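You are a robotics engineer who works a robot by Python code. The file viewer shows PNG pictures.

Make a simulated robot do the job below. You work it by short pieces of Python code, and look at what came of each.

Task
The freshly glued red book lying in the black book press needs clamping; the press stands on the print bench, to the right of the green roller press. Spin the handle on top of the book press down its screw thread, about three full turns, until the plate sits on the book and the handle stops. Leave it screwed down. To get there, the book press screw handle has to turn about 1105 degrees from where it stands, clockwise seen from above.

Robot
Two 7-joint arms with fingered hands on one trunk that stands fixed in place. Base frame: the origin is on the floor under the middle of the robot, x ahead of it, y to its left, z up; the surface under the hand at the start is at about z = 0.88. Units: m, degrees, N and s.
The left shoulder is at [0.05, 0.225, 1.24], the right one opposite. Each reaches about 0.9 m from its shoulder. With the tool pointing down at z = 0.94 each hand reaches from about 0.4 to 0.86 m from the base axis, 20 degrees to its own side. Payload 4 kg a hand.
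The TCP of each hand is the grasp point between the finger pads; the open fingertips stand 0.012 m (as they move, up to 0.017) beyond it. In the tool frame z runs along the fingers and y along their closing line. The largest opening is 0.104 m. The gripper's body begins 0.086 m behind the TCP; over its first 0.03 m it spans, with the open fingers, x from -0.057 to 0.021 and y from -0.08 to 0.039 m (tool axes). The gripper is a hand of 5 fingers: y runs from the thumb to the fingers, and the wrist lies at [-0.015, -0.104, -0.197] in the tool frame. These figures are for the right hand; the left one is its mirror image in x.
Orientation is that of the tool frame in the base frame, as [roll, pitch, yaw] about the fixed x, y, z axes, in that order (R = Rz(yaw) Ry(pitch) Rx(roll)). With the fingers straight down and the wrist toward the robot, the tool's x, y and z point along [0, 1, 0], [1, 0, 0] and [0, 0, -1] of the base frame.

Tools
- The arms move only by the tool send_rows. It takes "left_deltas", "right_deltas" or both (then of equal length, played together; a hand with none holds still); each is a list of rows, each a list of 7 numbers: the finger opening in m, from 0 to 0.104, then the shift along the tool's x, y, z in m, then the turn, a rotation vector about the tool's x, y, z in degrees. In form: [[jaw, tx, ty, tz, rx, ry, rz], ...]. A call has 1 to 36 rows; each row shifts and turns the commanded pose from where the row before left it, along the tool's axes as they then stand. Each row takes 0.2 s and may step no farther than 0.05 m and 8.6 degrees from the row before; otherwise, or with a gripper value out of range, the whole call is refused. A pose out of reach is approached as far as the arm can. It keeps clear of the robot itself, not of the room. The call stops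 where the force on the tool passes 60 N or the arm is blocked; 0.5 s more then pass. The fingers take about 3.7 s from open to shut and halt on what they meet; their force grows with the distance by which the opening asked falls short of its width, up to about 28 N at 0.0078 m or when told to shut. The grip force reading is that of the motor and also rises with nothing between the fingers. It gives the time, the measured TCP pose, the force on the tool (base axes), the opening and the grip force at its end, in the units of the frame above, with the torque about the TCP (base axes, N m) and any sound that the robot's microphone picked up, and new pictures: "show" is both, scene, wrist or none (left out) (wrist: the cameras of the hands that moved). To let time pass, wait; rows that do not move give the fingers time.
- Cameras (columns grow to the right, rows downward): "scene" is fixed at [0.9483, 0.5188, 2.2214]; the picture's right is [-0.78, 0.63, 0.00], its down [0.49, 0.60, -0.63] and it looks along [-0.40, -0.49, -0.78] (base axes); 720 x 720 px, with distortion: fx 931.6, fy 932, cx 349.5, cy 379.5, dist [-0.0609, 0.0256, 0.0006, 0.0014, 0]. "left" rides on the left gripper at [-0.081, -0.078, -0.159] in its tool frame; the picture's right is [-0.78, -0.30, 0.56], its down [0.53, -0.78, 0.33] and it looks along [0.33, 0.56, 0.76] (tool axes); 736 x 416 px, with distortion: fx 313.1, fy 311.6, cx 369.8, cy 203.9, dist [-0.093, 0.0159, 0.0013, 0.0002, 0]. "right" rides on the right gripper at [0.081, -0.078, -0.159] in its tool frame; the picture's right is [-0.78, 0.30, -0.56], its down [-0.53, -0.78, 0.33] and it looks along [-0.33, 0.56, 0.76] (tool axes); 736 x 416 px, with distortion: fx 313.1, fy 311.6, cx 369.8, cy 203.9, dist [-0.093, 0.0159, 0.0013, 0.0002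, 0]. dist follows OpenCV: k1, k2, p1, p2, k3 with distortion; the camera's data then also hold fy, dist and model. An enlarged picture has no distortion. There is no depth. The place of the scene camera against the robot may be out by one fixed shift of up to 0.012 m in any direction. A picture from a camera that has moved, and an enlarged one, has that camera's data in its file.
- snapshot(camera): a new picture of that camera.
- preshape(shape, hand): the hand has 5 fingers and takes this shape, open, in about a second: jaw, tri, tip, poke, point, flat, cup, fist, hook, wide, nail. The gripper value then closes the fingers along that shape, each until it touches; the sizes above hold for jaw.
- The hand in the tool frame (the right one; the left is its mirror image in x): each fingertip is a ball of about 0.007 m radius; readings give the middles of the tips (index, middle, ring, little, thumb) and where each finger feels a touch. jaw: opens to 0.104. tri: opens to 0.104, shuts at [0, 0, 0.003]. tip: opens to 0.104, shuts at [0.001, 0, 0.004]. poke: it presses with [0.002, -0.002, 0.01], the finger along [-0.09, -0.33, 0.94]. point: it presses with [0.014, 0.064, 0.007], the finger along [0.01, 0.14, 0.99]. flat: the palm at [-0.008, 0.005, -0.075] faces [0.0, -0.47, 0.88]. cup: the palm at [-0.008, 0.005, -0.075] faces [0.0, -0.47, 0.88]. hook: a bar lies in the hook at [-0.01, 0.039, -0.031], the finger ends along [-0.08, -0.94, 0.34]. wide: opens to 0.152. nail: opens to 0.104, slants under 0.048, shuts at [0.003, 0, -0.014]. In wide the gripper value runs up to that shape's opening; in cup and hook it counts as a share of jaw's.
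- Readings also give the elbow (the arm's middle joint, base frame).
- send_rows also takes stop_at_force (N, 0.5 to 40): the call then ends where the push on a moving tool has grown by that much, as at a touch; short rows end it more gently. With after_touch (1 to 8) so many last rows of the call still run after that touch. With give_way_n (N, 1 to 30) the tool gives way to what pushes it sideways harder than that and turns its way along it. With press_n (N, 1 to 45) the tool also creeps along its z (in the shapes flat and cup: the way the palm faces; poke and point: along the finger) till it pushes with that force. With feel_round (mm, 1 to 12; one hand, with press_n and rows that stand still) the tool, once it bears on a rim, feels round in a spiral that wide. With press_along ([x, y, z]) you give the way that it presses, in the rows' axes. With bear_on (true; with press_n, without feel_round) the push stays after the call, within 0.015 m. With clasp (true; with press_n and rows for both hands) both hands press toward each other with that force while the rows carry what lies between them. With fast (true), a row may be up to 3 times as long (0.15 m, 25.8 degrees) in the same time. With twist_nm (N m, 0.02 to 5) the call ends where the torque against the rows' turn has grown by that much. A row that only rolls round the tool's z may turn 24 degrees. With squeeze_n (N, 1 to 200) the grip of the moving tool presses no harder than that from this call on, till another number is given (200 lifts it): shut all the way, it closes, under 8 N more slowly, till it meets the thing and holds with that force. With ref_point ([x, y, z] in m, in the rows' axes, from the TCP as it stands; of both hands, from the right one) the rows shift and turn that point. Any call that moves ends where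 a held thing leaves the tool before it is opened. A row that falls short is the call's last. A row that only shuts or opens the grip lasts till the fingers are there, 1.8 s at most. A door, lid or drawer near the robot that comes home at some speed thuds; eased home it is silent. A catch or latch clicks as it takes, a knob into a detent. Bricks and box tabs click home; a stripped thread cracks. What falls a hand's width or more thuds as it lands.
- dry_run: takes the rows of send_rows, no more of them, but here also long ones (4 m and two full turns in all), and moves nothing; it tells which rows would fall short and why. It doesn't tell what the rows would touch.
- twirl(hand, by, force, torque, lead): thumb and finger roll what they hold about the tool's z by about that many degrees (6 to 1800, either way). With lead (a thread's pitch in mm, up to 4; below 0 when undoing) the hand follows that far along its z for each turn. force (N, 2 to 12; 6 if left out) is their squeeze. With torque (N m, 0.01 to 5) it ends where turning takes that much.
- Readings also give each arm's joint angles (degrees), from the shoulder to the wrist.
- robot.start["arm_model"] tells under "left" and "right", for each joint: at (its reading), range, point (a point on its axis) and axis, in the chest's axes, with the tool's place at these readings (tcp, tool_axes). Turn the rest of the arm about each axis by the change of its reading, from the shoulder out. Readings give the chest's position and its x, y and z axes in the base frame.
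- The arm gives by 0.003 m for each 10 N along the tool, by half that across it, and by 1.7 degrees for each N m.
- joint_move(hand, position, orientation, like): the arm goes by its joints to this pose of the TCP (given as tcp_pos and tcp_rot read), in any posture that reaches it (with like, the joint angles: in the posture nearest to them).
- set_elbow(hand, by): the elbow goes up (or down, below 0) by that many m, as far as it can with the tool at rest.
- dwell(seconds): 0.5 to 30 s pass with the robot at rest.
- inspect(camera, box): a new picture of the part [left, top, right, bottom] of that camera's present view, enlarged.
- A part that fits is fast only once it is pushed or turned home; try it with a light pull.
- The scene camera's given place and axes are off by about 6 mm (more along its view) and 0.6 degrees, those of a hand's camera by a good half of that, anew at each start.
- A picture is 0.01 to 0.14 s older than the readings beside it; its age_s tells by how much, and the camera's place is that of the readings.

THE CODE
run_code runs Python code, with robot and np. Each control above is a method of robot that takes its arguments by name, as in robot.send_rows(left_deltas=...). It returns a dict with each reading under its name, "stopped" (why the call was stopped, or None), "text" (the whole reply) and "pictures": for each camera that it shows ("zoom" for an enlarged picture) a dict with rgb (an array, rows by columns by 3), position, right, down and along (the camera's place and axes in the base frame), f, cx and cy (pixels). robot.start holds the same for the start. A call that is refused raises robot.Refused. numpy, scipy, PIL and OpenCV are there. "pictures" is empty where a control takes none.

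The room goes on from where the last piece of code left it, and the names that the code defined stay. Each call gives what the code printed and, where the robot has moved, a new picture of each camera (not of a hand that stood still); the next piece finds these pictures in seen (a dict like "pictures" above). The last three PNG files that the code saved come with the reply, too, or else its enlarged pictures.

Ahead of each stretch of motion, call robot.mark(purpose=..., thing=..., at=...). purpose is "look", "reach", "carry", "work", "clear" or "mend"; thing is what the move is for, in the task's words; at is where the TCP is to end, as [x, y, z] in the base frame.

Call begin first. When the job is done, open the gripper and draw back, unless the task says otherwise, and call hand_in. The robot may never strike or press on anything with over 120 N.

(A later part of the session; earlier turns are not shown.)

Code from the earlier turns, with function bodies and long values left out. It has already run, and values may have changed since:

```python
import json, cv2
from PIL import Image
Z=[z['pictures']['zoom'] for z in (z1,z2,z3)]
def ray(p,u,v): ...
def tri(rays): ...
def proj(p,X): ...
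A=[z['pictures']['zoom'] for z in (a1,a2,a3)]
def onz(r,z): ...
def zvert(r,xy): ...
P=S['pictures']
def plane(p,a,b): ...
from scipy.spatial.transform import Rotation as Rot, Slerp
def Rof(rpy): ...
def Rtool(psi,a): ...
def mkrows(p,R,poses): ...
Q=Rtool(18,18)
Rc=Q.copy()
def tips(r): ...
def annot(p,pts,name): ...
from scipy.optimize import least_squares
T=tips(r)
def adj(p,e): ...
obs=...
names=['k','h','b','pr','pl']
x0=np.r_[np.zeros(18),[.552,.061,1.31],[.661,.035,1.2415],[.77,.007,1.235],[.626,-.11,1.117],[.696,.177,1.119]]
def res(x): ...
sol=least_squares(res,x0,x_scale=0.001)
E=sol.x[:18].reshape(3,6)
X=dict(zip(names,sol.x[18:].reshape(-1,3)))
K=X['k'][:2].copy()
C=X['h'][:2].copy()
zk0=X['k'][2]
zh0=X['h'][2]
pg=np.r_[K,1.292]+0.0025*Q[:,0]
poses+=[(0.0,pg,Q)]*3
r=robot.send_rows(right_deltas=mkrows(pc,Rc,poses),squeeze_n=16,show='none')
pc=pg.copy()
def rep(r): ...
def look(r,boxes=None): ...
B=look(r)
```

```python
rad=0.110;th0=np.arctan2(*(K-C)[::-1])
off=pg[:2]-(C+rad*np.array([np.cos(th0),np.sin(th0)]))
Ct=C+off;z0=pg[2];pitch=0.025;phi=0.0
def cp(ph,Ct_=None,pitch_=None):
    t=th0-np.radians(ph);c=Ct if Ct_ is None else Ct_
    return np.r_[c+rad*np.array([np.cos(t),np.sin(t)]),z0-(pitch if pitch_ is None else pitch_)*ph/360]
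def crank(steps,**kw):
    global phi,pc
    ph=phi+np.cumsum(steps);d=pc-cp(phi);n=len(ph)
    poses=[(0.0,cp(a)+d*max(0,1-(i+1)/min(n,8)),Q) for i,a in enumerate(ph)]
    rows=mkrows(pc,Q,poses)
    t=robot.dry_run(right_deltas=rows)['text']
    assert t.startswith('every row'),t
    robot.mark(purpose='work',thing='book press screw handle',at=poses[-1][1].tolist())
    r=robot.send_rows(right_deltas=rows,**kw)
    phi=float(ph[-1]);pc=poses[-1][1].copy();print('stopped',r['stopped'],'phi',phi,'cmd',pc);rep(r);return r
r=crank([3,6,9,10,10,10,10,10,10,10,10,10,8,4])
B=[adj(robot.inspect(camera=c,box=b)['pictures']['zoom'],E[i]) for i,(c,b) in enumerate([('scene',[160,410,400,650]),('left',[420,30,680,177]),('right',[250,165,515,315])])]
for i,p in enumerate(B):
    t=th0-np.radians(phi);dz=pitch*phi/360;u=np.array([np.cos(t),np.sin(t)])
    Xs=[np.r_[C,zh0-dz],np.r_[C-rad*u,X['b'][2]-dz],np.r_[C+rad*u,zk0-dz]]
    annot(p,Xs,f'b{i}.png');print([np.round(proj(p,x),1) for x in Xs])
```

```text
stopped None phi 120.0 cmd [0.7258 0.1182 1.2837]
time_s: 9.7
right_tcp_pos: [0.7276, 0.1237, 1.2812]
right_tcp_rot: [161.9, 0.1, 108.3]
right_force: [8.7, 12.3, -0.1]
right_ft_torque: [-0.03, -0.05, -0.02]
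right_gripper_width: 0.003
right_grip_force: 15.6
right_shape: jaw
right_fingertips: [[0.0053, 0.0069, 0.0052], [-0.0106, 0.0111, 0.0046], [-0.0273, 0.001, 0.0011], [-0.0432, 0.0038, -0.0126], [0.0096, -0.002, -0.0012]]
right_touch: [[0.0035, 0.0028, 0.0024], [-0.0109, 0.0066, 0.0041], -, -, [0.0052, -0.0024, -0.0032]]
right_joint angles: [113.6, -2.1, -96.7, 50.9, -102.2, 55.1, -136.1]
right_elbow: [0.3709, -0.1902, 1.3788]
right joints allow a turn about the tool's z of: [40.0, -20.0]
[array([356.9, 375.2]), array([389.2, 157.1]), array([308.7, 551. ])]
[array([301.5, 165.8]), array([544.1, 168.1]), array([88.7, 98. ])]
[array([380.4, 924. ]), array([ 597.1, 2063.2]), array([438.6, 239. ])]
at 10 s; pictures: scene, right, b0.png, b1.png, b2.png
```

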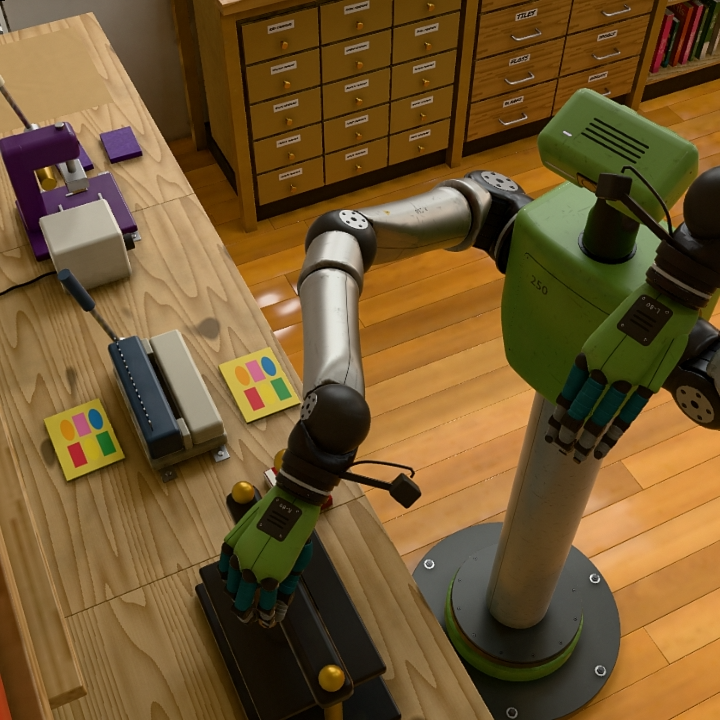

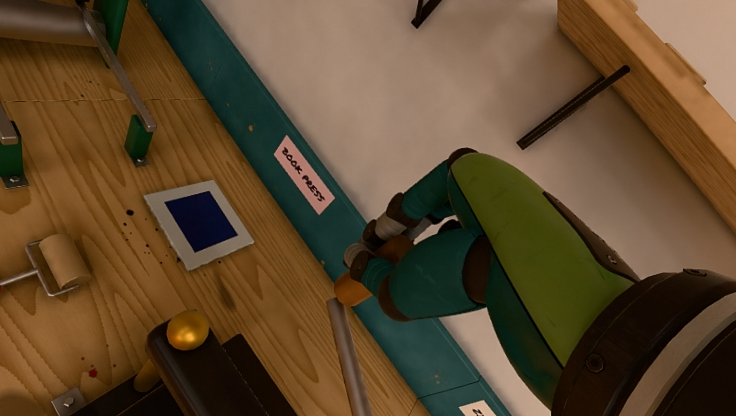

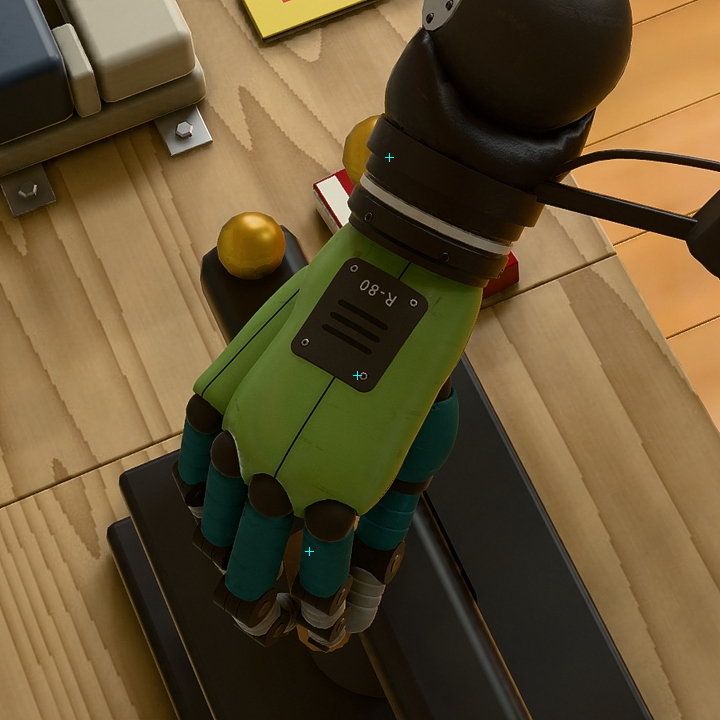

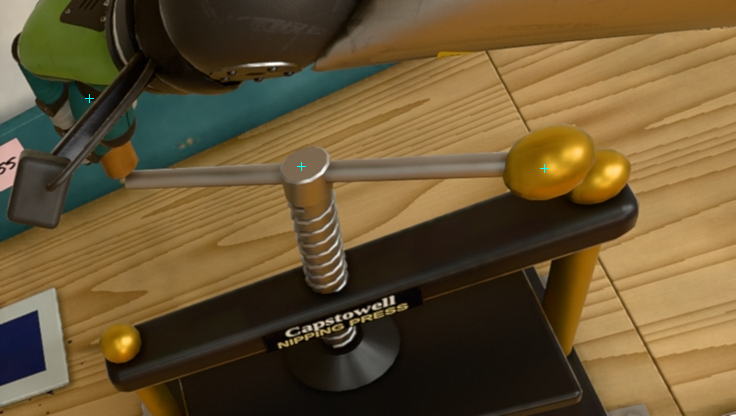

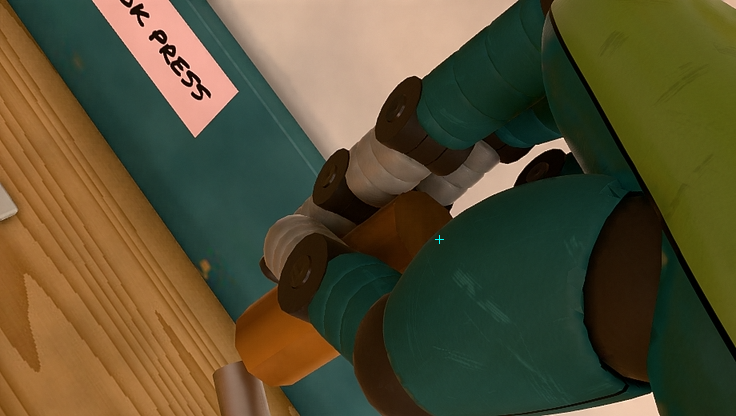

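```python
c1_=robot.inspect(camera='right',box=[310,225,470,315]);print(c1_['text'])
c2_=robot.inspect(camera='left',box=[410,45,533,115])
c3_=robot.inspect(camera='scene',box=[205,540,325,660])
D=[adj(c3_['pictures']['zoom'],E[0]),adj(c2_['pictures']['zoom'],E[1]),adj(c1_['pictures']['zoom'],E[2])]
for i,p in enumerate(D):
    im=(255*(p['rgb']/255.)**0.7).astype(np.uint8)
    Image.fromarray(im).resize((im.shape[1]*(2 if i else 1),im.shape[0]*(2 if i else 1)),Image.LANCZOS).save(f'd{i}.png')
print(zvert(ray(B[1],305,162),C),onz(ray(B[1],549,162),X['b'][2]-0.008))
import os;print(sorted(os.listdir('.')))
```

```text
4.49 times; it has an f, cx and cy of its own
[0.6497 0.0344 1.2431] [ 0.5761 -0.0464  1.2343]
['.link', '.mark', '.new', '.shown', 'b0.png', 'b1.png', 'b2.png', 'd0.png', 'd1.png', 'd2.png', 'now.json', 'pics', 'printed.txt']
at 10 s; pictures: d0.png, d1.png, d2.png
```

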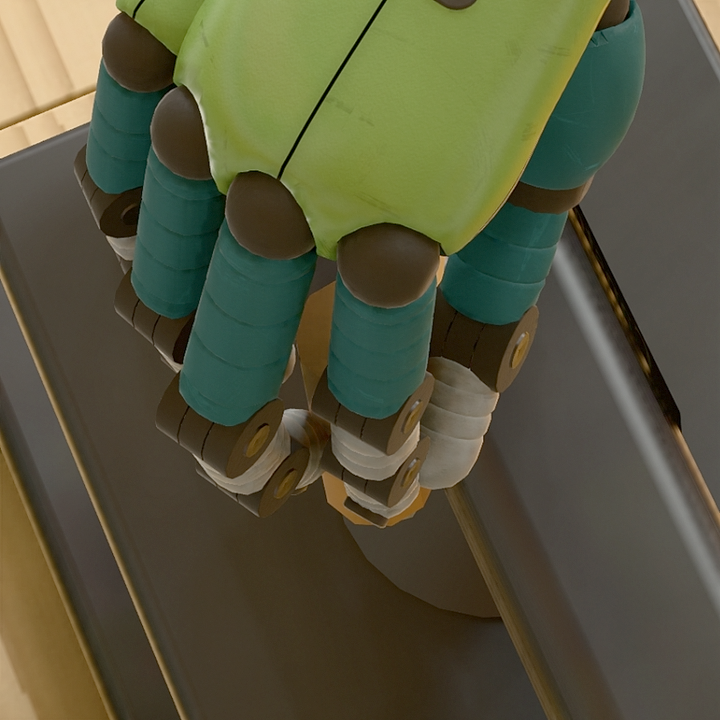

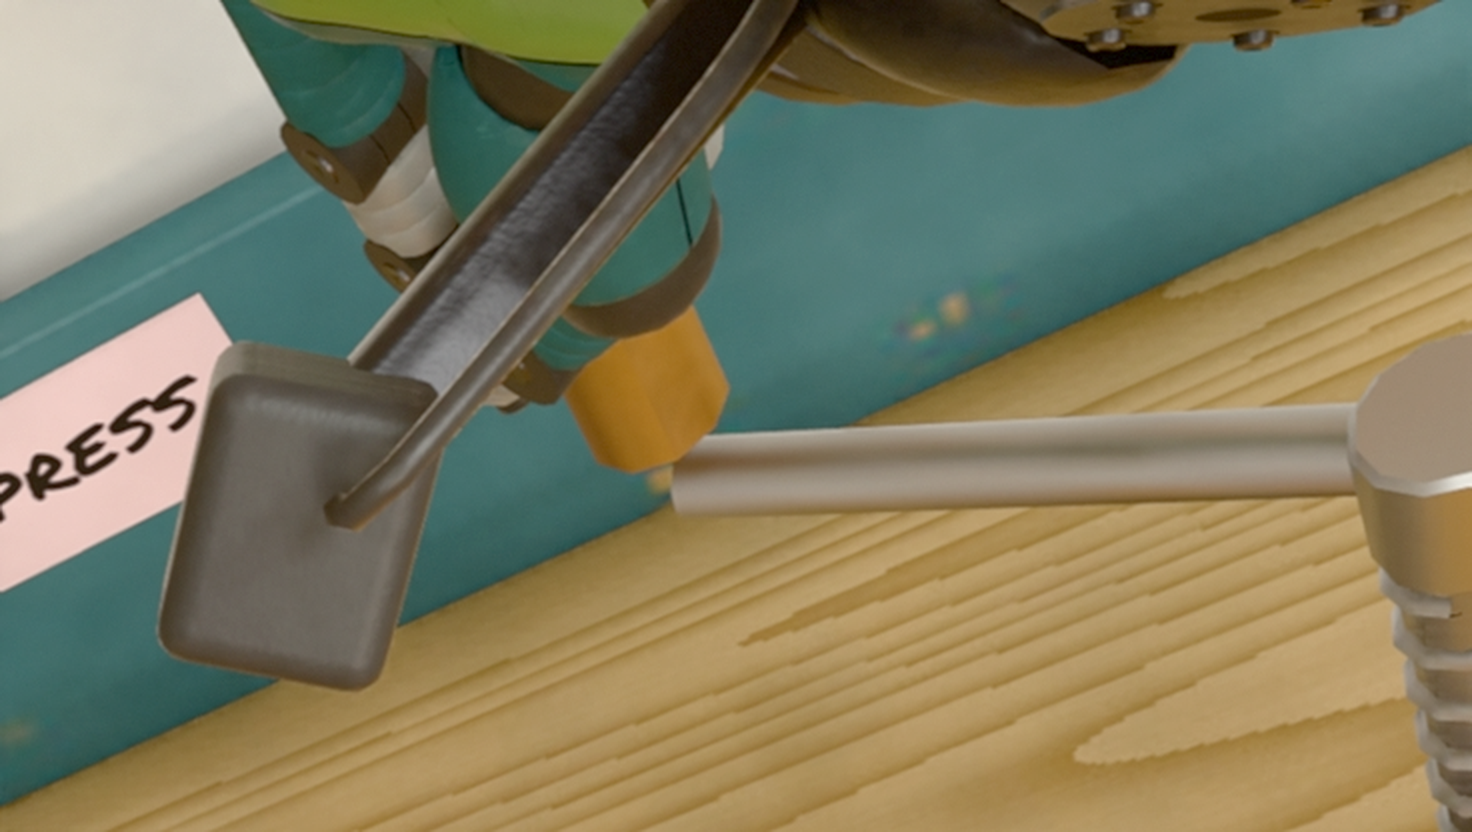

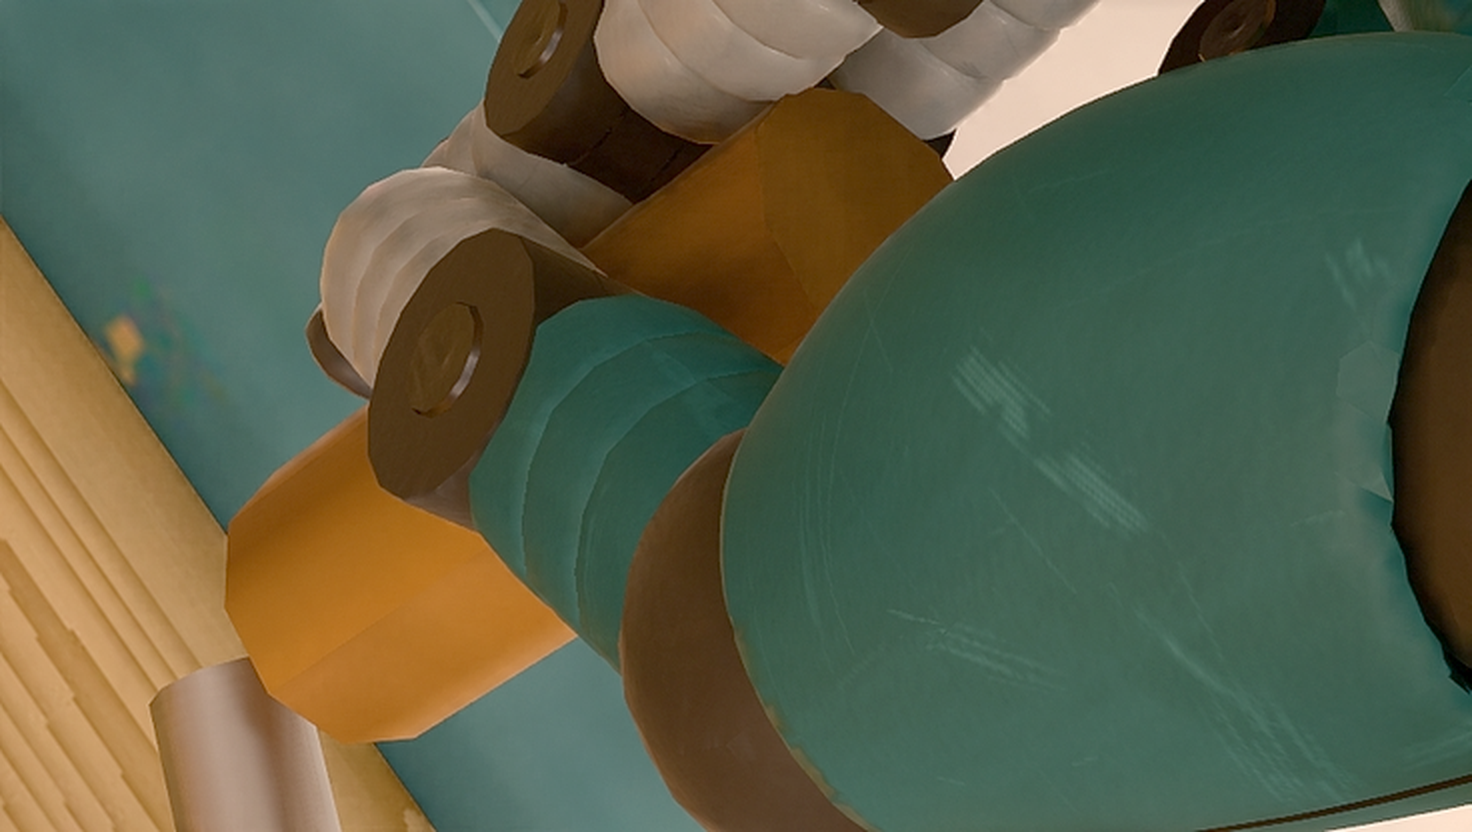

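```python
import re,ast
def cmdpose(r):
    def ft(row):
        t=robot.dry_run(right_deltas=[row])['text']
        return np.array(ast.literal_eval(t.split('(base frame): ')[-1].split('\n')[0]))
    f0=ft([0.05,0,0,0,0,0,0]);M=np.zeros((3,3))
    for i in range(3):
        row=[0.05,0,0,0,0,0,0];row[1+i]=1.0;M[:,i]=(ft(row)-f0).mean(0)
    U,_,V=np.linalg.svd(M);R=U@V
    return (f0-np.array(r['right_fingertips'])@R.T).mean(0),R
pp,RR=cmdpose(r);print(pp,Rot.from_matrix(RR).as_euler('xyz',degrees=True),pc)
def Rhook(psi,p):
    p=np.radians(p);h=np.array([0,.6,.8]);ex=np.array([1.,0,0])
    Tm=np.c_[h,ex,np.cross(h,ex)]
    H=np.array([np.cos(p),0,-np.sin(p)]);Ex=np.array([np.sin(p),0,np.cos(p)])
    return Rot.from_euler('z',psi,degrees=True).as_matrix()@np.c_[H,Ex,np.cross(H,Ex)]@Tm.T
K2=C+rad*np.array([np.cos(np.radians(47.5)),np.sin(np.radians(47.5))]);print(K2)
for psi in (20,35,50):
    Qh=Rhook(psi,10);kt_=np.array([0,0.015,-0.045])
    poses=[(0.07,np.r_[K2,1.315],Qh)]
    for i in range(0,35):
        t=np.radians(47.5-30*i)
        poses.append((0.07,np.r_[C+rad*np.array([np.cos(t),np.sin(t)]),1.313-0.022*i/12]-Qh@kt_,Qh))
    print(psi,np.degrees(Rot.from_matrix(Q.T@Qh).magnitude()),robot.dry_run(right_deltas=mkrows(pc,Q,poses))['text'][:500])
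# rough hand skeleton check for the roll
Qh=Rhook(35,10);sl=Slerp([0,1],Rot.from_matrix([Q,Qh]))
sk=np.array([[0.006,0.04,0.003],[-0.011,0.04,0.004],[-0.028,0.04,0],[-0.043,0.04,-0.012],[0,-0.04,0.002],[-0.043,0.057,-0.019],[-0.05,0.05,-0.04],[-0.05,0.02,-0.07],[-0.05,-0.03,-0.11]])
for s in np.linspace(0,1,6):
    W=pc+(np.r_[K2,1.316]-pc)*s+sk@sl(s).as_matrix().T
    print(round(s,1),W[:,2].min()-0.009,np.linalg.norm(W[:,:2]-K2,axis=1))
```

```text
[0.7261 0.118  1.284 ] [162.0028   0.0563 107.9582] [0.7258 0.1182 1.2837]
[0.7247 0.1174]
20 91.97716006040768 every row is in reach
right fingertips at the last pose, as now bent (base frame): [[0.639, 0.187, 1.25], [0.639, 0.184, 1.233], [0.626, 0.185, 1.219], [0.619, 0.171, 1.205], [0.629, 0.187, 1.256]]
35 87.4448098251779 every row is in reach
right fingertips at the last pose, as now bent (base frame): [[0.626, 0.191, 1.25], [0.627, 0.188, 1.234], [0.614, 0.186, 1.22], [0.611, 0.17, 1.205], [0.616, 0.189, 1.257]]
50 84.83886870409376 every row is in reach
right fingertips at the last pose, as now bent (base frame): [[0.613, 0.191, 1.25], [0.615, 0.189, 1.233], [0.603, 0.183, 1.219], [0.604, 0.167, 1.205], [0.604, 0.187, 1.256]]
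0.0 1.2604038738590786 [0.0408 0.042  0.0481 0.0555 0.0361 0.0654 0.0616 0.0496 0.0787]
0.2 1.2669892411532024 [0.04   0.0422 0.0492 0.0592 0.0365 0.0709 0.0724 0.0686 0.0978]
0.4 1.275611298226739 [0.0397 0.0423 0.0489 0.0599 0.0376 0.0739 0.0795 0.0817 0.1128]
0.6 1.2748475035484326 [0.0399 0.0418 0.0467 0.0568 0.0389 0.073  0.081  0.0877 0.1218]
0.8 1.267308614947967 [0.0403 0.0407 0.0426 0.0499 0.0398 0.0677 0.0761 0.0863 0.1241]
1.0 1.2581069087047236 [0.0405 0.0387 0.0371 0.0398 0.0399 0.0581 0.0649 0.0779 0.1206]
at 10 s; pictures: scene
```

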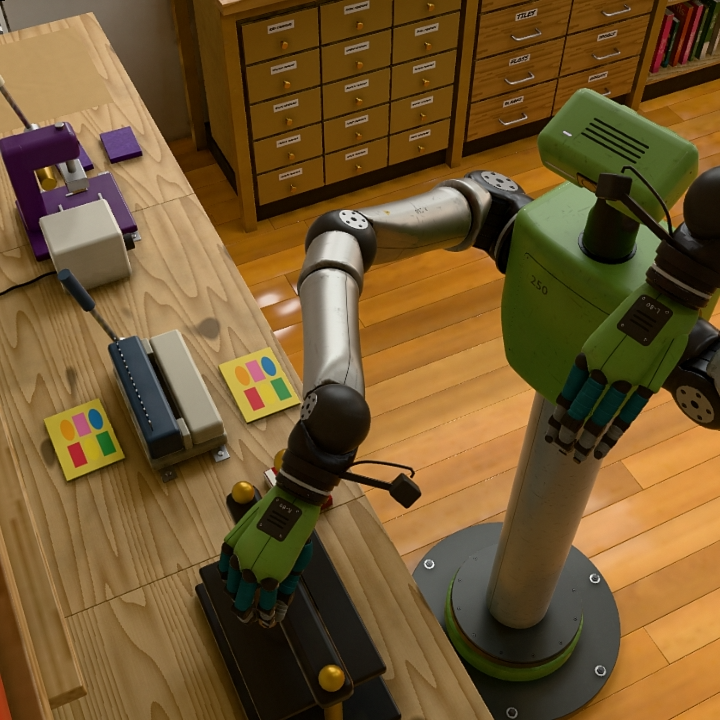

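```python
Qh=Rhook(40,10);sl=Slerp([0,1],Rot.from_matrix([Q,Qh]))
p1=np.r_[K2,1.319]-Qh@np.array([0,-0.005,0.0])
poses=[(0.036,pc,Q)];N=17
for i in range(1,N+1):
    u=i/N;s=u*u*(3-2*u)
    poses.append((min(0.09,0.036+0.0055*i),pc+(p1-pc)*s,sl(s).as_matrix()))
rows=mkrows(pc,Q,poses);t=robot.dry_run(right_deltas=rows)['text'];assert t.startswith('every row'),t
robot.mark(purpose='mend',thing='book press screw handle',at=p1.tolist())
r=robot.send_rows(right_deltas=rows,show='none');rep(r)
assert r['stopped'] is None
pc=p1.copy();Q0=Q;Q=Qh
r=robot.preshape(shape='hook',hand='right');rep(r)
def look3(boxes,pts=None):
    B=[adj(robot.inspect(camera=c,box=b)['pictures']['zoom'],E[i]) for i,(c,b) in enumerate(zip(('scene','left','right'),boxes))]
    for i,p in enumerate(B): annot(p,pts or [],f'b{i}.png')
    return B
B=look3([[160,430,400,670],[400,30,680,188],[220,150,520,320]],tips(r))
```

```text
time_s: 15.6
right_tcp_pos: [0.7287, 0.1154, 1.3183]
right_tcp_rot: [-144.8, -80.1, 41.5]
right_force: [0.2, 0.3, 0.3]
right_ft_torque: [-0.02, -0.01, -0.01]
right_gripper_width: 0.0919
right_grip_force: 0.0
right_shape: jaw
right_fingertips: [[0.0064, 0.0518, 0.0042], [-0.0109, 0.052, 0.0042], [-0.027, 0.0521, 0.0008], [-0.0421, 0.0489, -0.0145], [0.0001, -0.0531, 0.0034]]
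right_joint angles: [93.7, 17.1, -78.2, 73.4, -126.9, 28.8, -54.2]
right_elbow: [0.3863, -0.309, 1.263]
right joints allow a turn about the tool's z of: [80.0, -100.0]
time_s: 17.2
right_tcp_pos: [0.7288, 0.1153, 1.3181]
right_tcp_rot: [-145.2, -80.0, 41.8]
right_force: [-0.4, -0.3, 0.1]
right_ft_torque: [-0.03, 0.0, -0.04]
right_gripper_width: 0.0399
right_grip_force: 0.1
right_shape: hook
right_fingertips: [[0.0081, 0.0339, -0.0153], [-0.0104, 0.0386, -0.009], [-0.0294, 0.0342, -0.0133], [-0.0469, 0.0245, -0.0273], [0.05, 0.0491, -0.042]]
right_joint angles: [93.7, 17.1, -78.2, 73.4, -126.9, 28.8, -54.3]
right_elbow: [0.3863, -0.309, 1.263]
at 17 s; pictures: scene, right, b0.png, b1.png, b2.png
```

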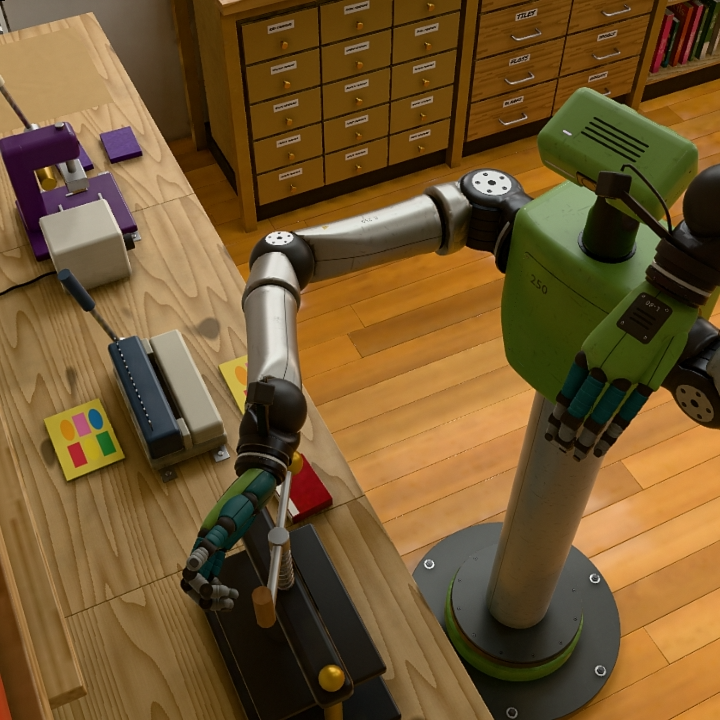

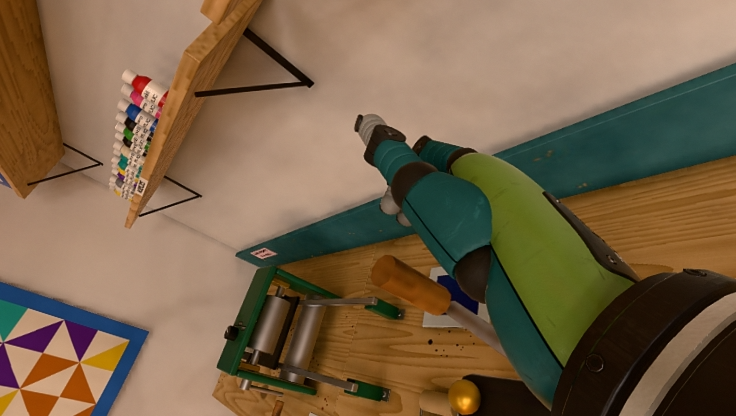

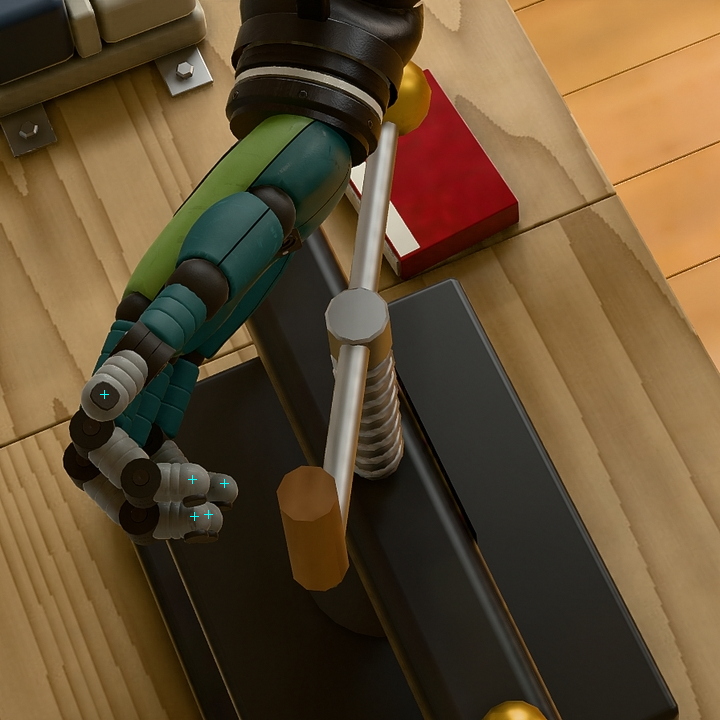

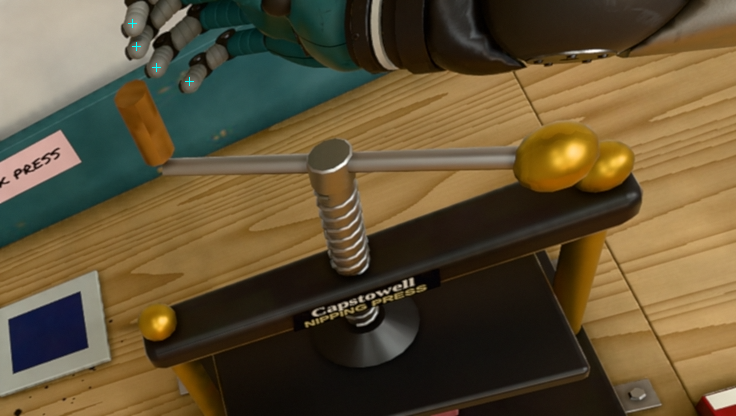

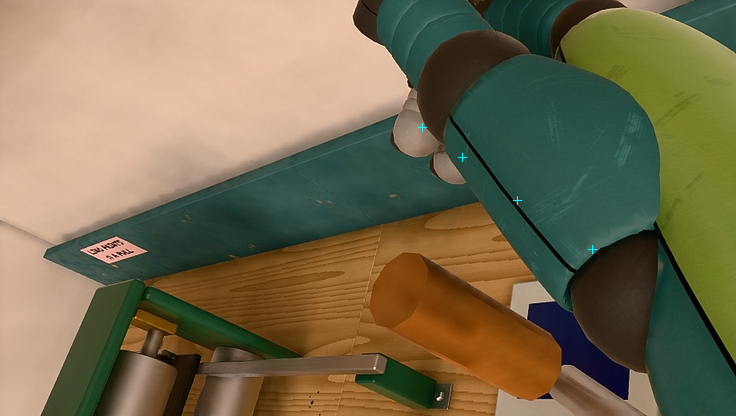

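```python
pm=np.array(r['right_tcp_pos']);Rm=Rof(r['right_tcp_rot'])
def totool(Xw): return Rm.T@(Xw-pm)
def onx(rr,x):
    o,d=rr;o=totool(o);d=Rm.T@d;return o+d*(x-o[0])/d[0]
for n,uv,x in [('MCP',(133,305),0.018),('PIP',(88,432),0.02),('DIP',(139,477),0.017),('tip',(192,480),0.008),('midPIP',(78,462),-0.004),('midDIP',(139,515),-0.004)]:
    print(n,onx(ray(B[0],*uv),x))
k=tri([ray(B[0],307.5,493),ray(B[1],131,92),ray(B[2],399,290)]);print('knob',k,totool(k[0]))
h=zvert(ray(B[0],357,316.5),C);print('hub',h,zvert(ray(adj(Z[0],E[0]),355,305),C),tri([ray(B[0],357,316.5),ray(B[1],329.5,153)]))
print(np.degrees(th0-np.arctan2(*(k[0][:2]-C)[::-1])),np.linalg.norm(k[0][:2]-C))
F=look3([[170,500,310,640],[410,0,560,85],[330,150,570,286]],tips(r))
```

```text
MCP [ 0.018   0.0288 -0.0806]
PIP [ 0.02    0.0602 -0.0432]
DIP [ 0.017   0.0502 -0.0213]
tip [ 0.008   0.0341 -0.0151]
midPIP [-0.004   0.0685 -0.0434]
midDIP [-0.004   0.0559 -0.0158]
knob (array([0.7262, 0.1152, 1.3078]), [0.0008355583699182935, 0.001224332571893151, 0.000981927674073054]) [-0.0105 -0.0015  0.0008]
hub [0.6505 0.0362 1.2399] [0.6507 0.0361 1.2491] (array([0.6508, 0.0354, 1.2406]), [0.0010572125667267396, 0.0010572125667266635])
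120.26401091487251 0.10944862204672934
at 17 s; pictures: b0.png, b1.png, b2.png
```

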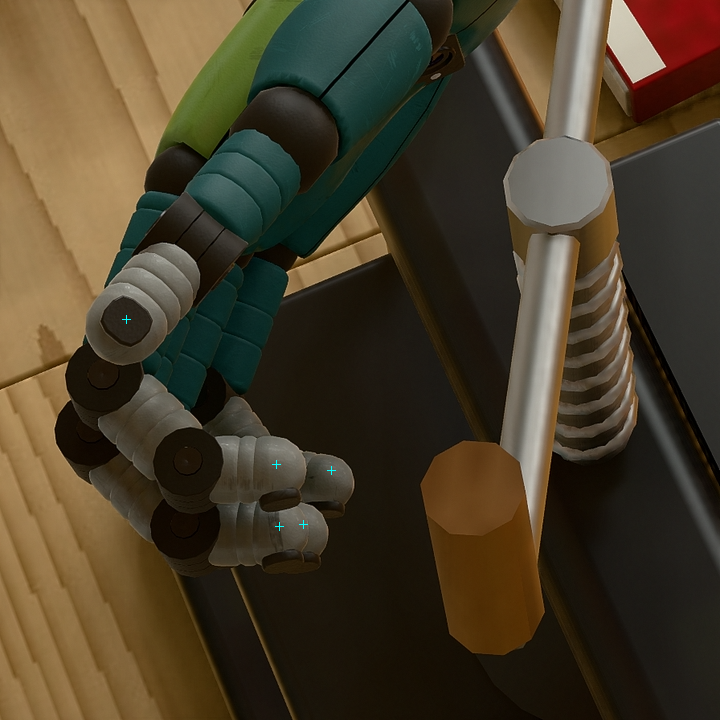

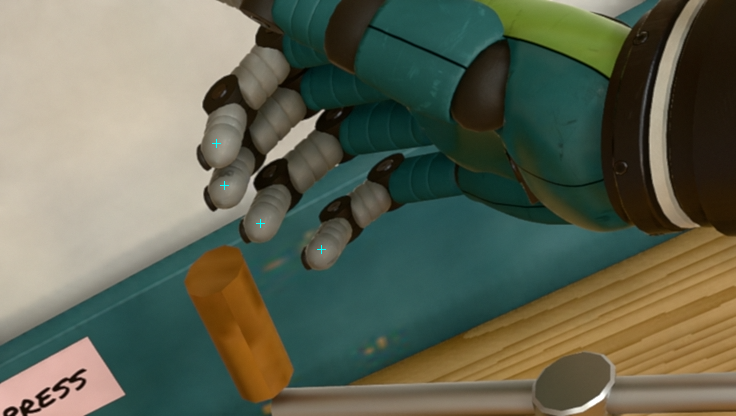

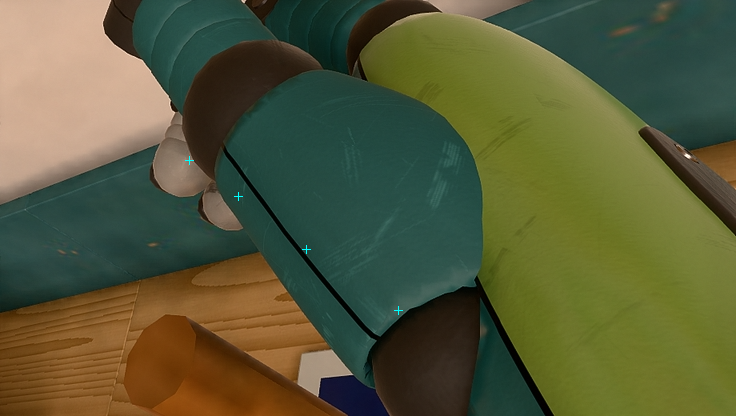

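```python
for n,uv,x in [('palm corner',(300,256),-0.05),('palm edge',(385,160),-0.05),('littleMCP',(278,255),-0.04),('littlePIP',(215,400),-0.04)]:
    print(n,onx(ray(F[0],*uv),x))
K2=k[0][:2].copy()
ktool=np.array([-0.002,0.001,-0.055])
p2=k[0]-Q@ktool;print(p2)
poses=[];N=7
for i in range(1,N+1):
    u=i/N;s=u*u*(3-2*u)
    poses.append((0.104,pc+(p2-pc)*s+Q[:,1]*0.006*np.sin(np.pi*s),Q))
robot.mark(purpose='reach',thing='book press screw handle',at=p2.tolist())
r=robot.send_rows(right_deltas=mkrows(pc,Q,poses+[(0.0,p2,Q)]*3),squeeze_n=10,show='none');rep(r);pc=p2.copy()
F=look3([[190,520,330,660],[400,10,550,95],[330,180,570,316]],tips(r))
```

```text
palm corner [-0.05    0.0121 -0.0762]
palm edge [-0.05   -0.0136 -0.0884]
littleMCP [-0.04    0.0165 -0.0748]
littlePIP [-0.04    0.0412 -0.0505]
[0.7375 0.1688 1.3022]
time_s: 21.1
right_tcp_pos: [0.7369, 0.1732, 1.3013]
right_tcp_rot: [-142.4, -79.9, 39.7]
right_force: [4.0, 8.2, 0.3]
right_mean force: [5.04, 7.02, 0.43]
right_ft_torque: [0.08, -0.04, 0.19]
right_gripper_width: 0.0156
right_grip_force: 9.7
right_shape: hook
right_fingertips: [[0.0073, 0.0041, -0.0454], [-0.0105, 0.0053, -0.0417], [-0.0273, 0.0055, -0.0381], [-0.0452, 0.0119, -0.0362], [0.0411, 0.0519, -0.0434]]
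right_touch: [[0.0054, 0.0035, -0.0501], [-0.0104, 0.0054, -0.0452], -, [-0.0457, 0.0111, -0.042], -]
right_joint angles: [92.2, 8.3, -78.1, 65.2, -130.6, 27.6, -52.8]
right_elbow: [0.3974, -0.255, 1.2574]
right joints allow a turn about the tool's z of: [70.0, -90.0]
at 21 s; pictures: scene, right, b0.png, b1.png, b2.png
```

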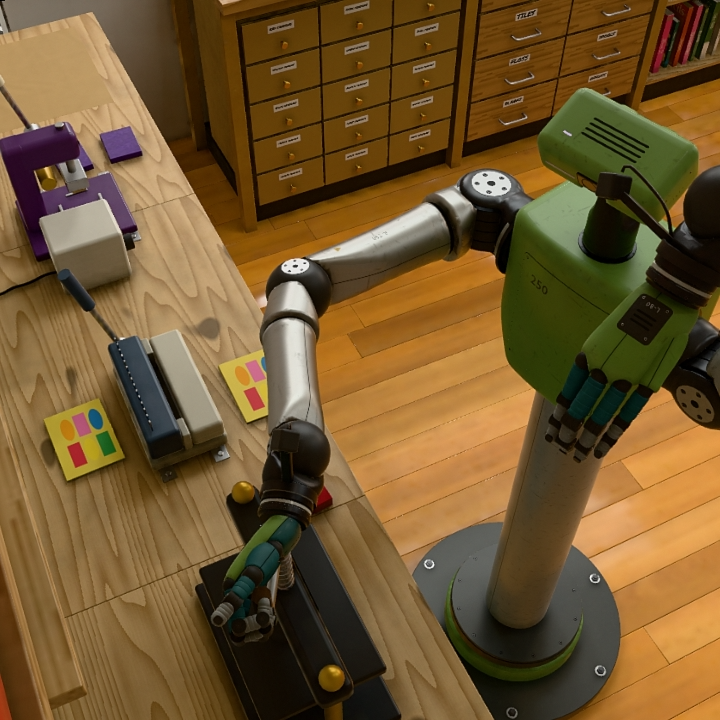

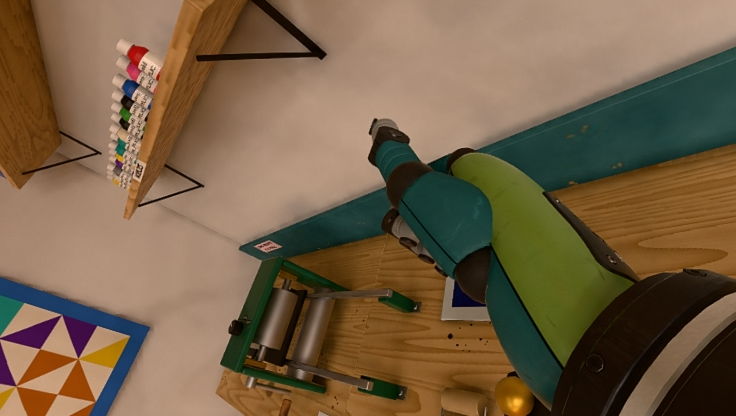

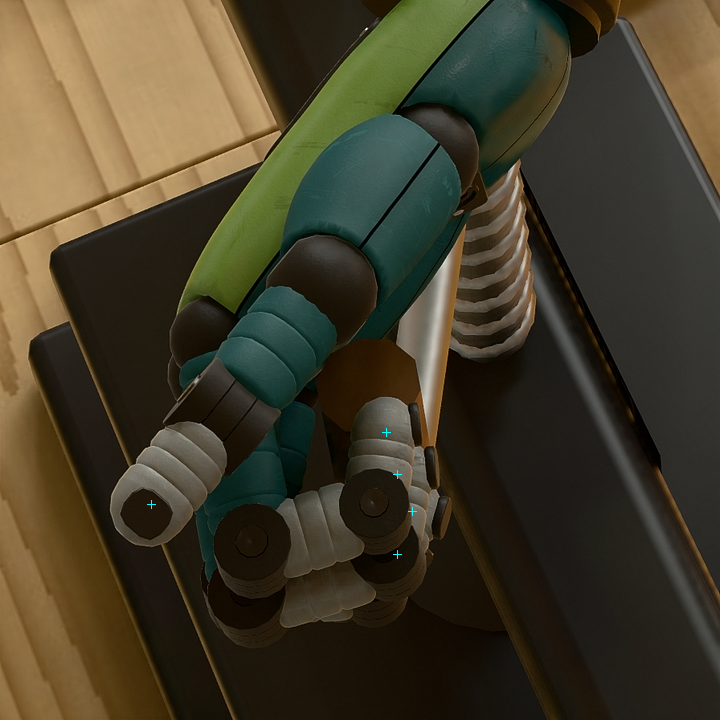

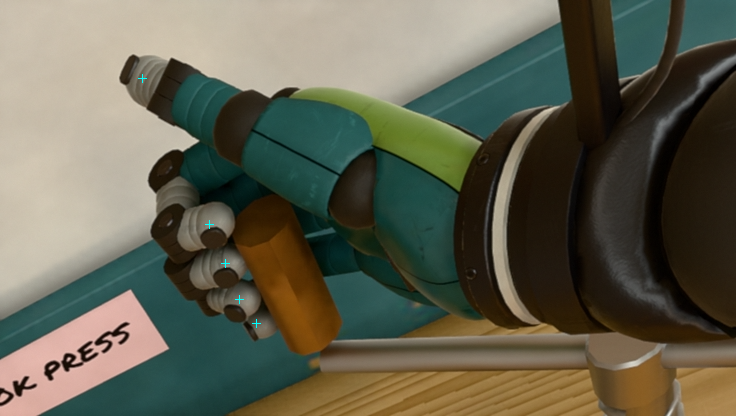

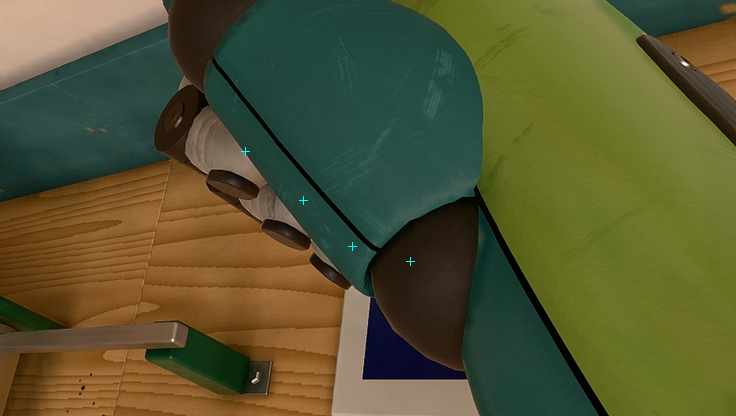

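```python
pm=np.array(r['right_tcp_pos']);Rm=Rof(r['right_tcp_rot'])
for n,uv,uv2 in [('PIP',(252,538),(165,166)),('DIP',(375,502),(168,216)),('knobtop',(368,387),(264,221))]:
    t=tri([ray(F[0],*uv),ray(F[1],*uv2)]);print(n,totool(t[0]),t)
for n,uv,x in [('MCP',(208,330),0.018),('midPIP',(245,597),-0.003),('midDIP',(385,550),-0.003),('tip',(382,428),0.0073)]:
    print(n,onx(ray(F[0],*uv),x))
print(Rm.T@np.array(r['right_mean force']), Q.T@(pm-pc))
im=F[0]['rgb'][280:680,150:500];Image.fromarray((255*(im/255.)**0.5).astype(np.uint8)).resize((1050,1200),Image.LANCZOS).save('e0.png')
```

```text
PIP [ 0.0163  0.0374 -0.0358] (array([0.7678, 0.132 , 1.3183]), [0.00041664980833887495, 0.0004166498083389216])
DIP [ 0.0137  0.0126 -0.0325] (array([0.7441, 0.1404, 1.318 ]), [0.0011884765584070126, 0.0011884765584069996])
knobtop [-0.0041  0.0036 -0.0599] (array([0.7272, 0.1139, 1.3052]), [0.0006683908964871269, 0.0006683908964873102])
MCP [ 0.018   0.0283 -0.0784]
midPIP [-0.003   0.0437 -0.0306]
midDIP [-0.003   0.0141 -0.0263]
tip [ 0.0073  0.0045 -0.0465]
[1.8897 3.2483 7.7939] [-0.0005 -0.0015  0.0042]
at 21 s; pictures: e0.png
```

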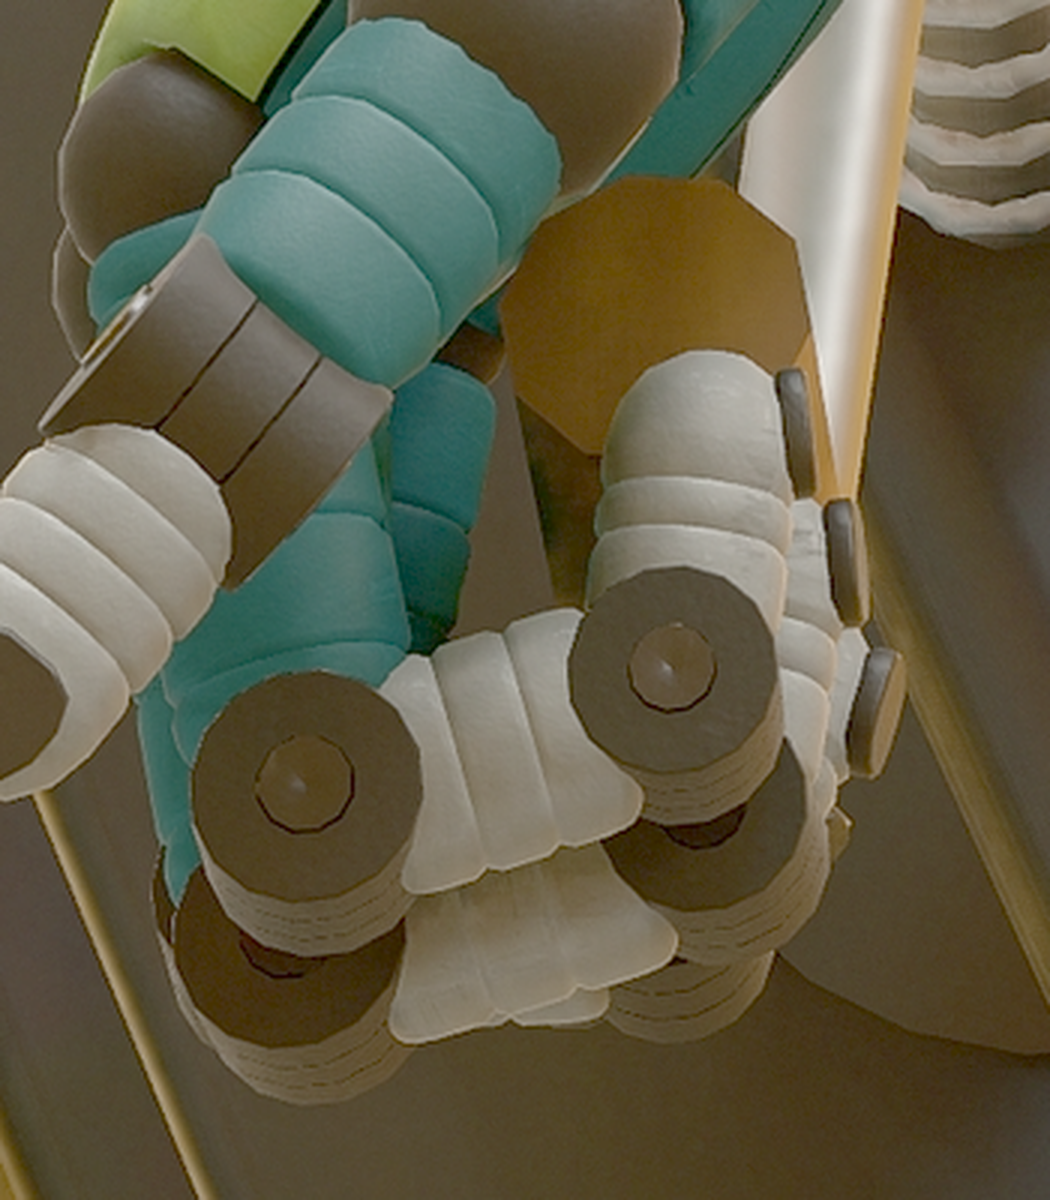

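```python
for n,uv,uv2 in [('CMC',(437,155),(352,187)),('MCP',(322,290),(237,125)),('IP',(225,412),(175,88)),('tip',(152,497),(142,78))]:
    t=tri([ray(F[0],*uv),ray(F[1],*uv2)]);print(n,totool(t[0]),t[1])
# first-grip pictures (same boxes)
Lz=adj(robot.inspect(camera='left',box=[440,40,680,176])['pictures']['zoom'],E[1])
Rz=adj(robot.inspect(camera='right',box=[250,165,515,315])['pictures']['zoom'],E[2])
pgm=np.array([0.5431,0.0655,1.2924]);Rgm=Rof([162.3,0,108.2])
def rt(rr,p,R): return R.T@(rr[0]-p),R.T@rr[1]
for n,a,b in [('thIPdisc',(355,297),(307,348)),('thMCP',(402,275),(425,385)),('thmeta',(408,255),(520,325)),('idxPIP',(238,214),(402,80)),('idxDIP',(251,250),(334,148))]:
    print(n,tri([rt(ray(Lz,*a),pgm,Rgm),rt(ray(Rz,*b),pm,Rm)]))
```

```text
CMC [ 0.0104 -0.0296 -0.094 ] [0.0005310872879190159, 0.0005310872879190754]
MCP [ 0.0323  0.0041 -0.0703] [0.0001881489114226532, 0.00018814891142290003]
IP [ 0.0409  0.0319 -0.0542] [0.0005992269227613716, 0.0005992269227614368]
tip [ 0.0418  0.0511 -0.0439] [0.000406324576797179, 0.00040632457679715605]
thIPdisc (array([ 0.0043, -0.0239, -0.0081]), [0.00021242161727145904, 0.00021242161727149316])
thMCP (array([ 0.0034, -0.034 , -0.0485]), [0.0006982994727618109, 0.0006982994727618315])
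thmeta (array([ 0.01  , -0.0321, -0.0767]), [0.000729523458913169, 0.0007295234589131506])
idxPIP (array([ 0.014 ,  0.0311, -0.0294]), [0.00048818272043420804, 0.0004881827204342262])
idxDIP (array([ 0.0141,  0.0209, -0.0075]), [3.706682053603884e-05, 3.706682053605482e-05])
at 21 s; pictures: 066_zoom.png, 067_zoom.png
```

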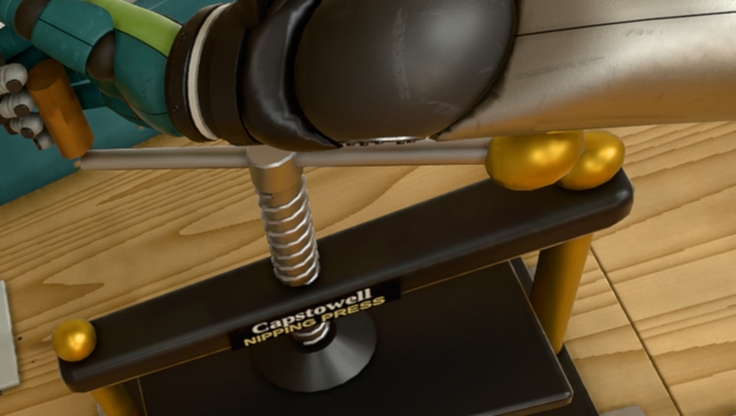

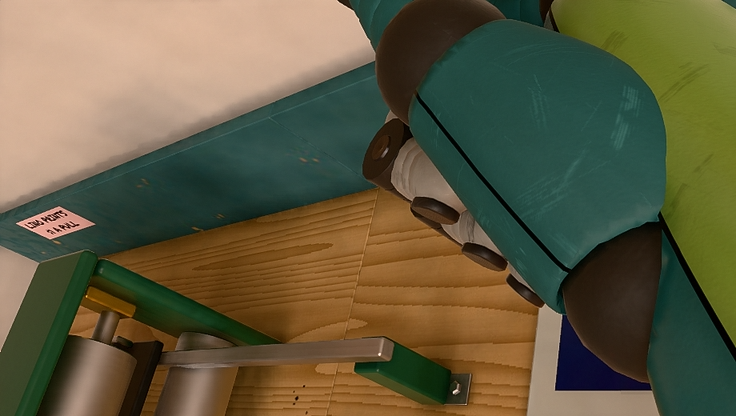

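```python
def hand_caps(op=0.0):
    f=op/0.104
    def L(a,b): return np.array(a)*(1-f)+np.array(b)*f
    ch={'th':([L((0.005,-0.028,-0.092),(0.005,-0.028,-0.092)),L((-0.002,-0.029,-0.045),(-0.002,-0.046,-0.048)),L((-0.003,-0.019,-0.012),(-0.002,-0.056,-0.017)),L((0,-0.007,0.003),(0,-0.06,0.002))],[0.017,0.010,0.007]),
    'i':([np.array((0.014,0.028,-0.08)),L((0.009,0.028,-0.033),(0.009,0.054,-0.039)),L((0.007,0.016,-0.009),(0.007,0.06,-0.013)),L((0.006,0.006,0.004),(0.006,0.059,0.003))],[0.009,0.008,0.007]),
    'm':([np.array((-0.008,0.03,-0.078)),L((-0.01,0.036,-0.028),(-0.01,0.068,-0.043)),L((-0.011,0.021,-0.004),(-0.011,0.068,-0.011)),L((-0.011,0.006,0.004),(-0.011,0.059,0.004))],[0.009,0.008,0.007]),
    'r':([np.array((-0.028,0.026,-0.08)),L((-0.028,0.036,-0.032),(-0.028,0.064,-0.048)),L((-0.027,0.021,-0.008),(-0.028,0.067,-0.016)),L((-0.027,0.006,0),(-0.028,0.06,0))],[0.009,0.008,0.007]),
    'l':([np.array((-0.048,0.014,-0.08)),L((-0.045,0.028,-0.043),(-0.046,0.048,-0.056)),L((-0.043,0.02,-0.022),(-0.044,0.057,-0.035)),L((-0.042,0.008,-0.012),(-0.043,0.057,-0.019))],[0.008,0.0075,0.007])}
    caps=[(n+str(i),p[i],p[i+1],rr[i]) for n,(p,rr) in ch.items() for i in range(3)]
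    for x in (-0.045,-0.03,-0.015,0,0.01):
        caps.append(('palm',np.array((x,0.018,-0.084)),np.array((x,-0.045,-0.117)),0.014))
    return caps
def spheres(caps): 
    return np.array([np.r_[a+(b-a)*s,rr] for n,a,b,rr in caps for s in np.linspace(0,1,12)])
def Ru(u,psi):
    u=np.array(u,float);u/=np.linalg.norm(u);h=np.array([0,.6,.8]);f=h-u*(h@u);f/=np.linalg.norm(f)
    return Rot.from_euler('z',psi,degrees=True).as_matrix()@np.array([f,np.cross(u,f),u])
from scipy import ndimage
sp=spheres(hand_caps());ims=[];info={}
for u in [(0.985,-0.104,-0.139),(0.95,0.1,-0.3),(0.9,0.1,-0.42),(0.88,0.25,-0.42),(0.82,0.1,-0.57),(0.8,0.25,-0.55)]:
    R=Ru(u,40);W=sp[:,:3]@R.T;low=(W[:,2]-sp[:,3]).min();zb=low-0.011-0.0065;top=zb+0.075
    g=np.arange(-0.11,0.05,0.0005);GX,GY=np.meshgrid(g,g,indexing='ij')
    def clear(top):
        d=np.full(GX.shape,1.)
        for w,rr in zip(W,sp[:,3]):
            dz=max(0,w[2]-top)
            if dz<rr: d=np.minimum(d,np.hypot(GX-w[0],GY-w[1])-np.sqrt(rr*rr-dz*dz))
        return d
    d=clear(top);d2=clear(top-0.012)
    c0=R@np.array([-0.01,0,-0.035]);ij=tuple(np.searchsorted(g,c0[:2]))
    lab,_=ndimage.label(d>0.011);m=lab==lab[ij]
    lab2,_=ndimage.label(d2>0.011);m2=lab2==lab2[ij]
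    im=np.full(GX.shape+(3,),255,np.uint8);im[d<0]=(170,170,170);im[d2<0]=(90,90,90);im[m2]=(255,200,0);im[m]=(0,180,0)
    ims.append(im[::-1,::-1]);info[u]=(zb,top,GX[m].mean(),GY[m].mean(),np.c_[GX[m],GY[m]])
    print(u,'top rel tcp',round(top,4),'centre',np.round([GX[m].mean(),GY[m].mean()],4),'ext',np.ptp(GX[m]),np.ptp(GY[m]),'wrist over ball',round((R@[-0.015,-0.104,-0.197])[2]-0.05-zb-0.0175,3),'rot',np.degrees(Rot.from_matrix(Q.T@R).magnitude()))
Image.fromarray(np.vstack([np.hstack(ims[:3]),np.hstack(ims[3:])])).save('cage.png')
```

```text
(0.985, -0.104, -0.139) top rel tcp 0.0082 centre [-0.0171 -0.0518] ext 0.14650000000000013 0.13250000000000012 wrist over ball 0.023 rot 0.012521336172381296
(0.95, 0.1, -0.3) top rel tcp 0.015 centre [-0.0146 -0.0516] ext 0.14200000000000013 0.13200000000000012 wrist over ball 0.027 rot 15.310269517752976
(0.9, 0.1, -0.42) top rel tcp 0.0185 centre [-0.012  -0.0509] ext 0.13900000000000012 0.13300000000000012 wrist over ball 0.048 rot 21.124309267464078
(0.88, 0.25, -0.42) top rel tcp 0.0208 centre [-0.0062 -0.049 ] ext 0.018000000000000016 0.03750000000000003 wrist over ball 0.03 rot 27.194257677460573
(0.82, 0.1, -0.57) top rel tcp 0.0238 centre [-0.0077 -0.0491] ext 0.13300000000000012 0.13400000000000012 wrist over ball 0.073 rot 30.224566782072646
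(0.8, 0.25, -0.55) top rel tcp 0.0256 centre [-0.0105 -0.0507] ext 0.13450000000000012 0.13400000000000012 wrist over ball 0.052 rot 34.19061030021947
at 21 s; pictures: cage.png
```

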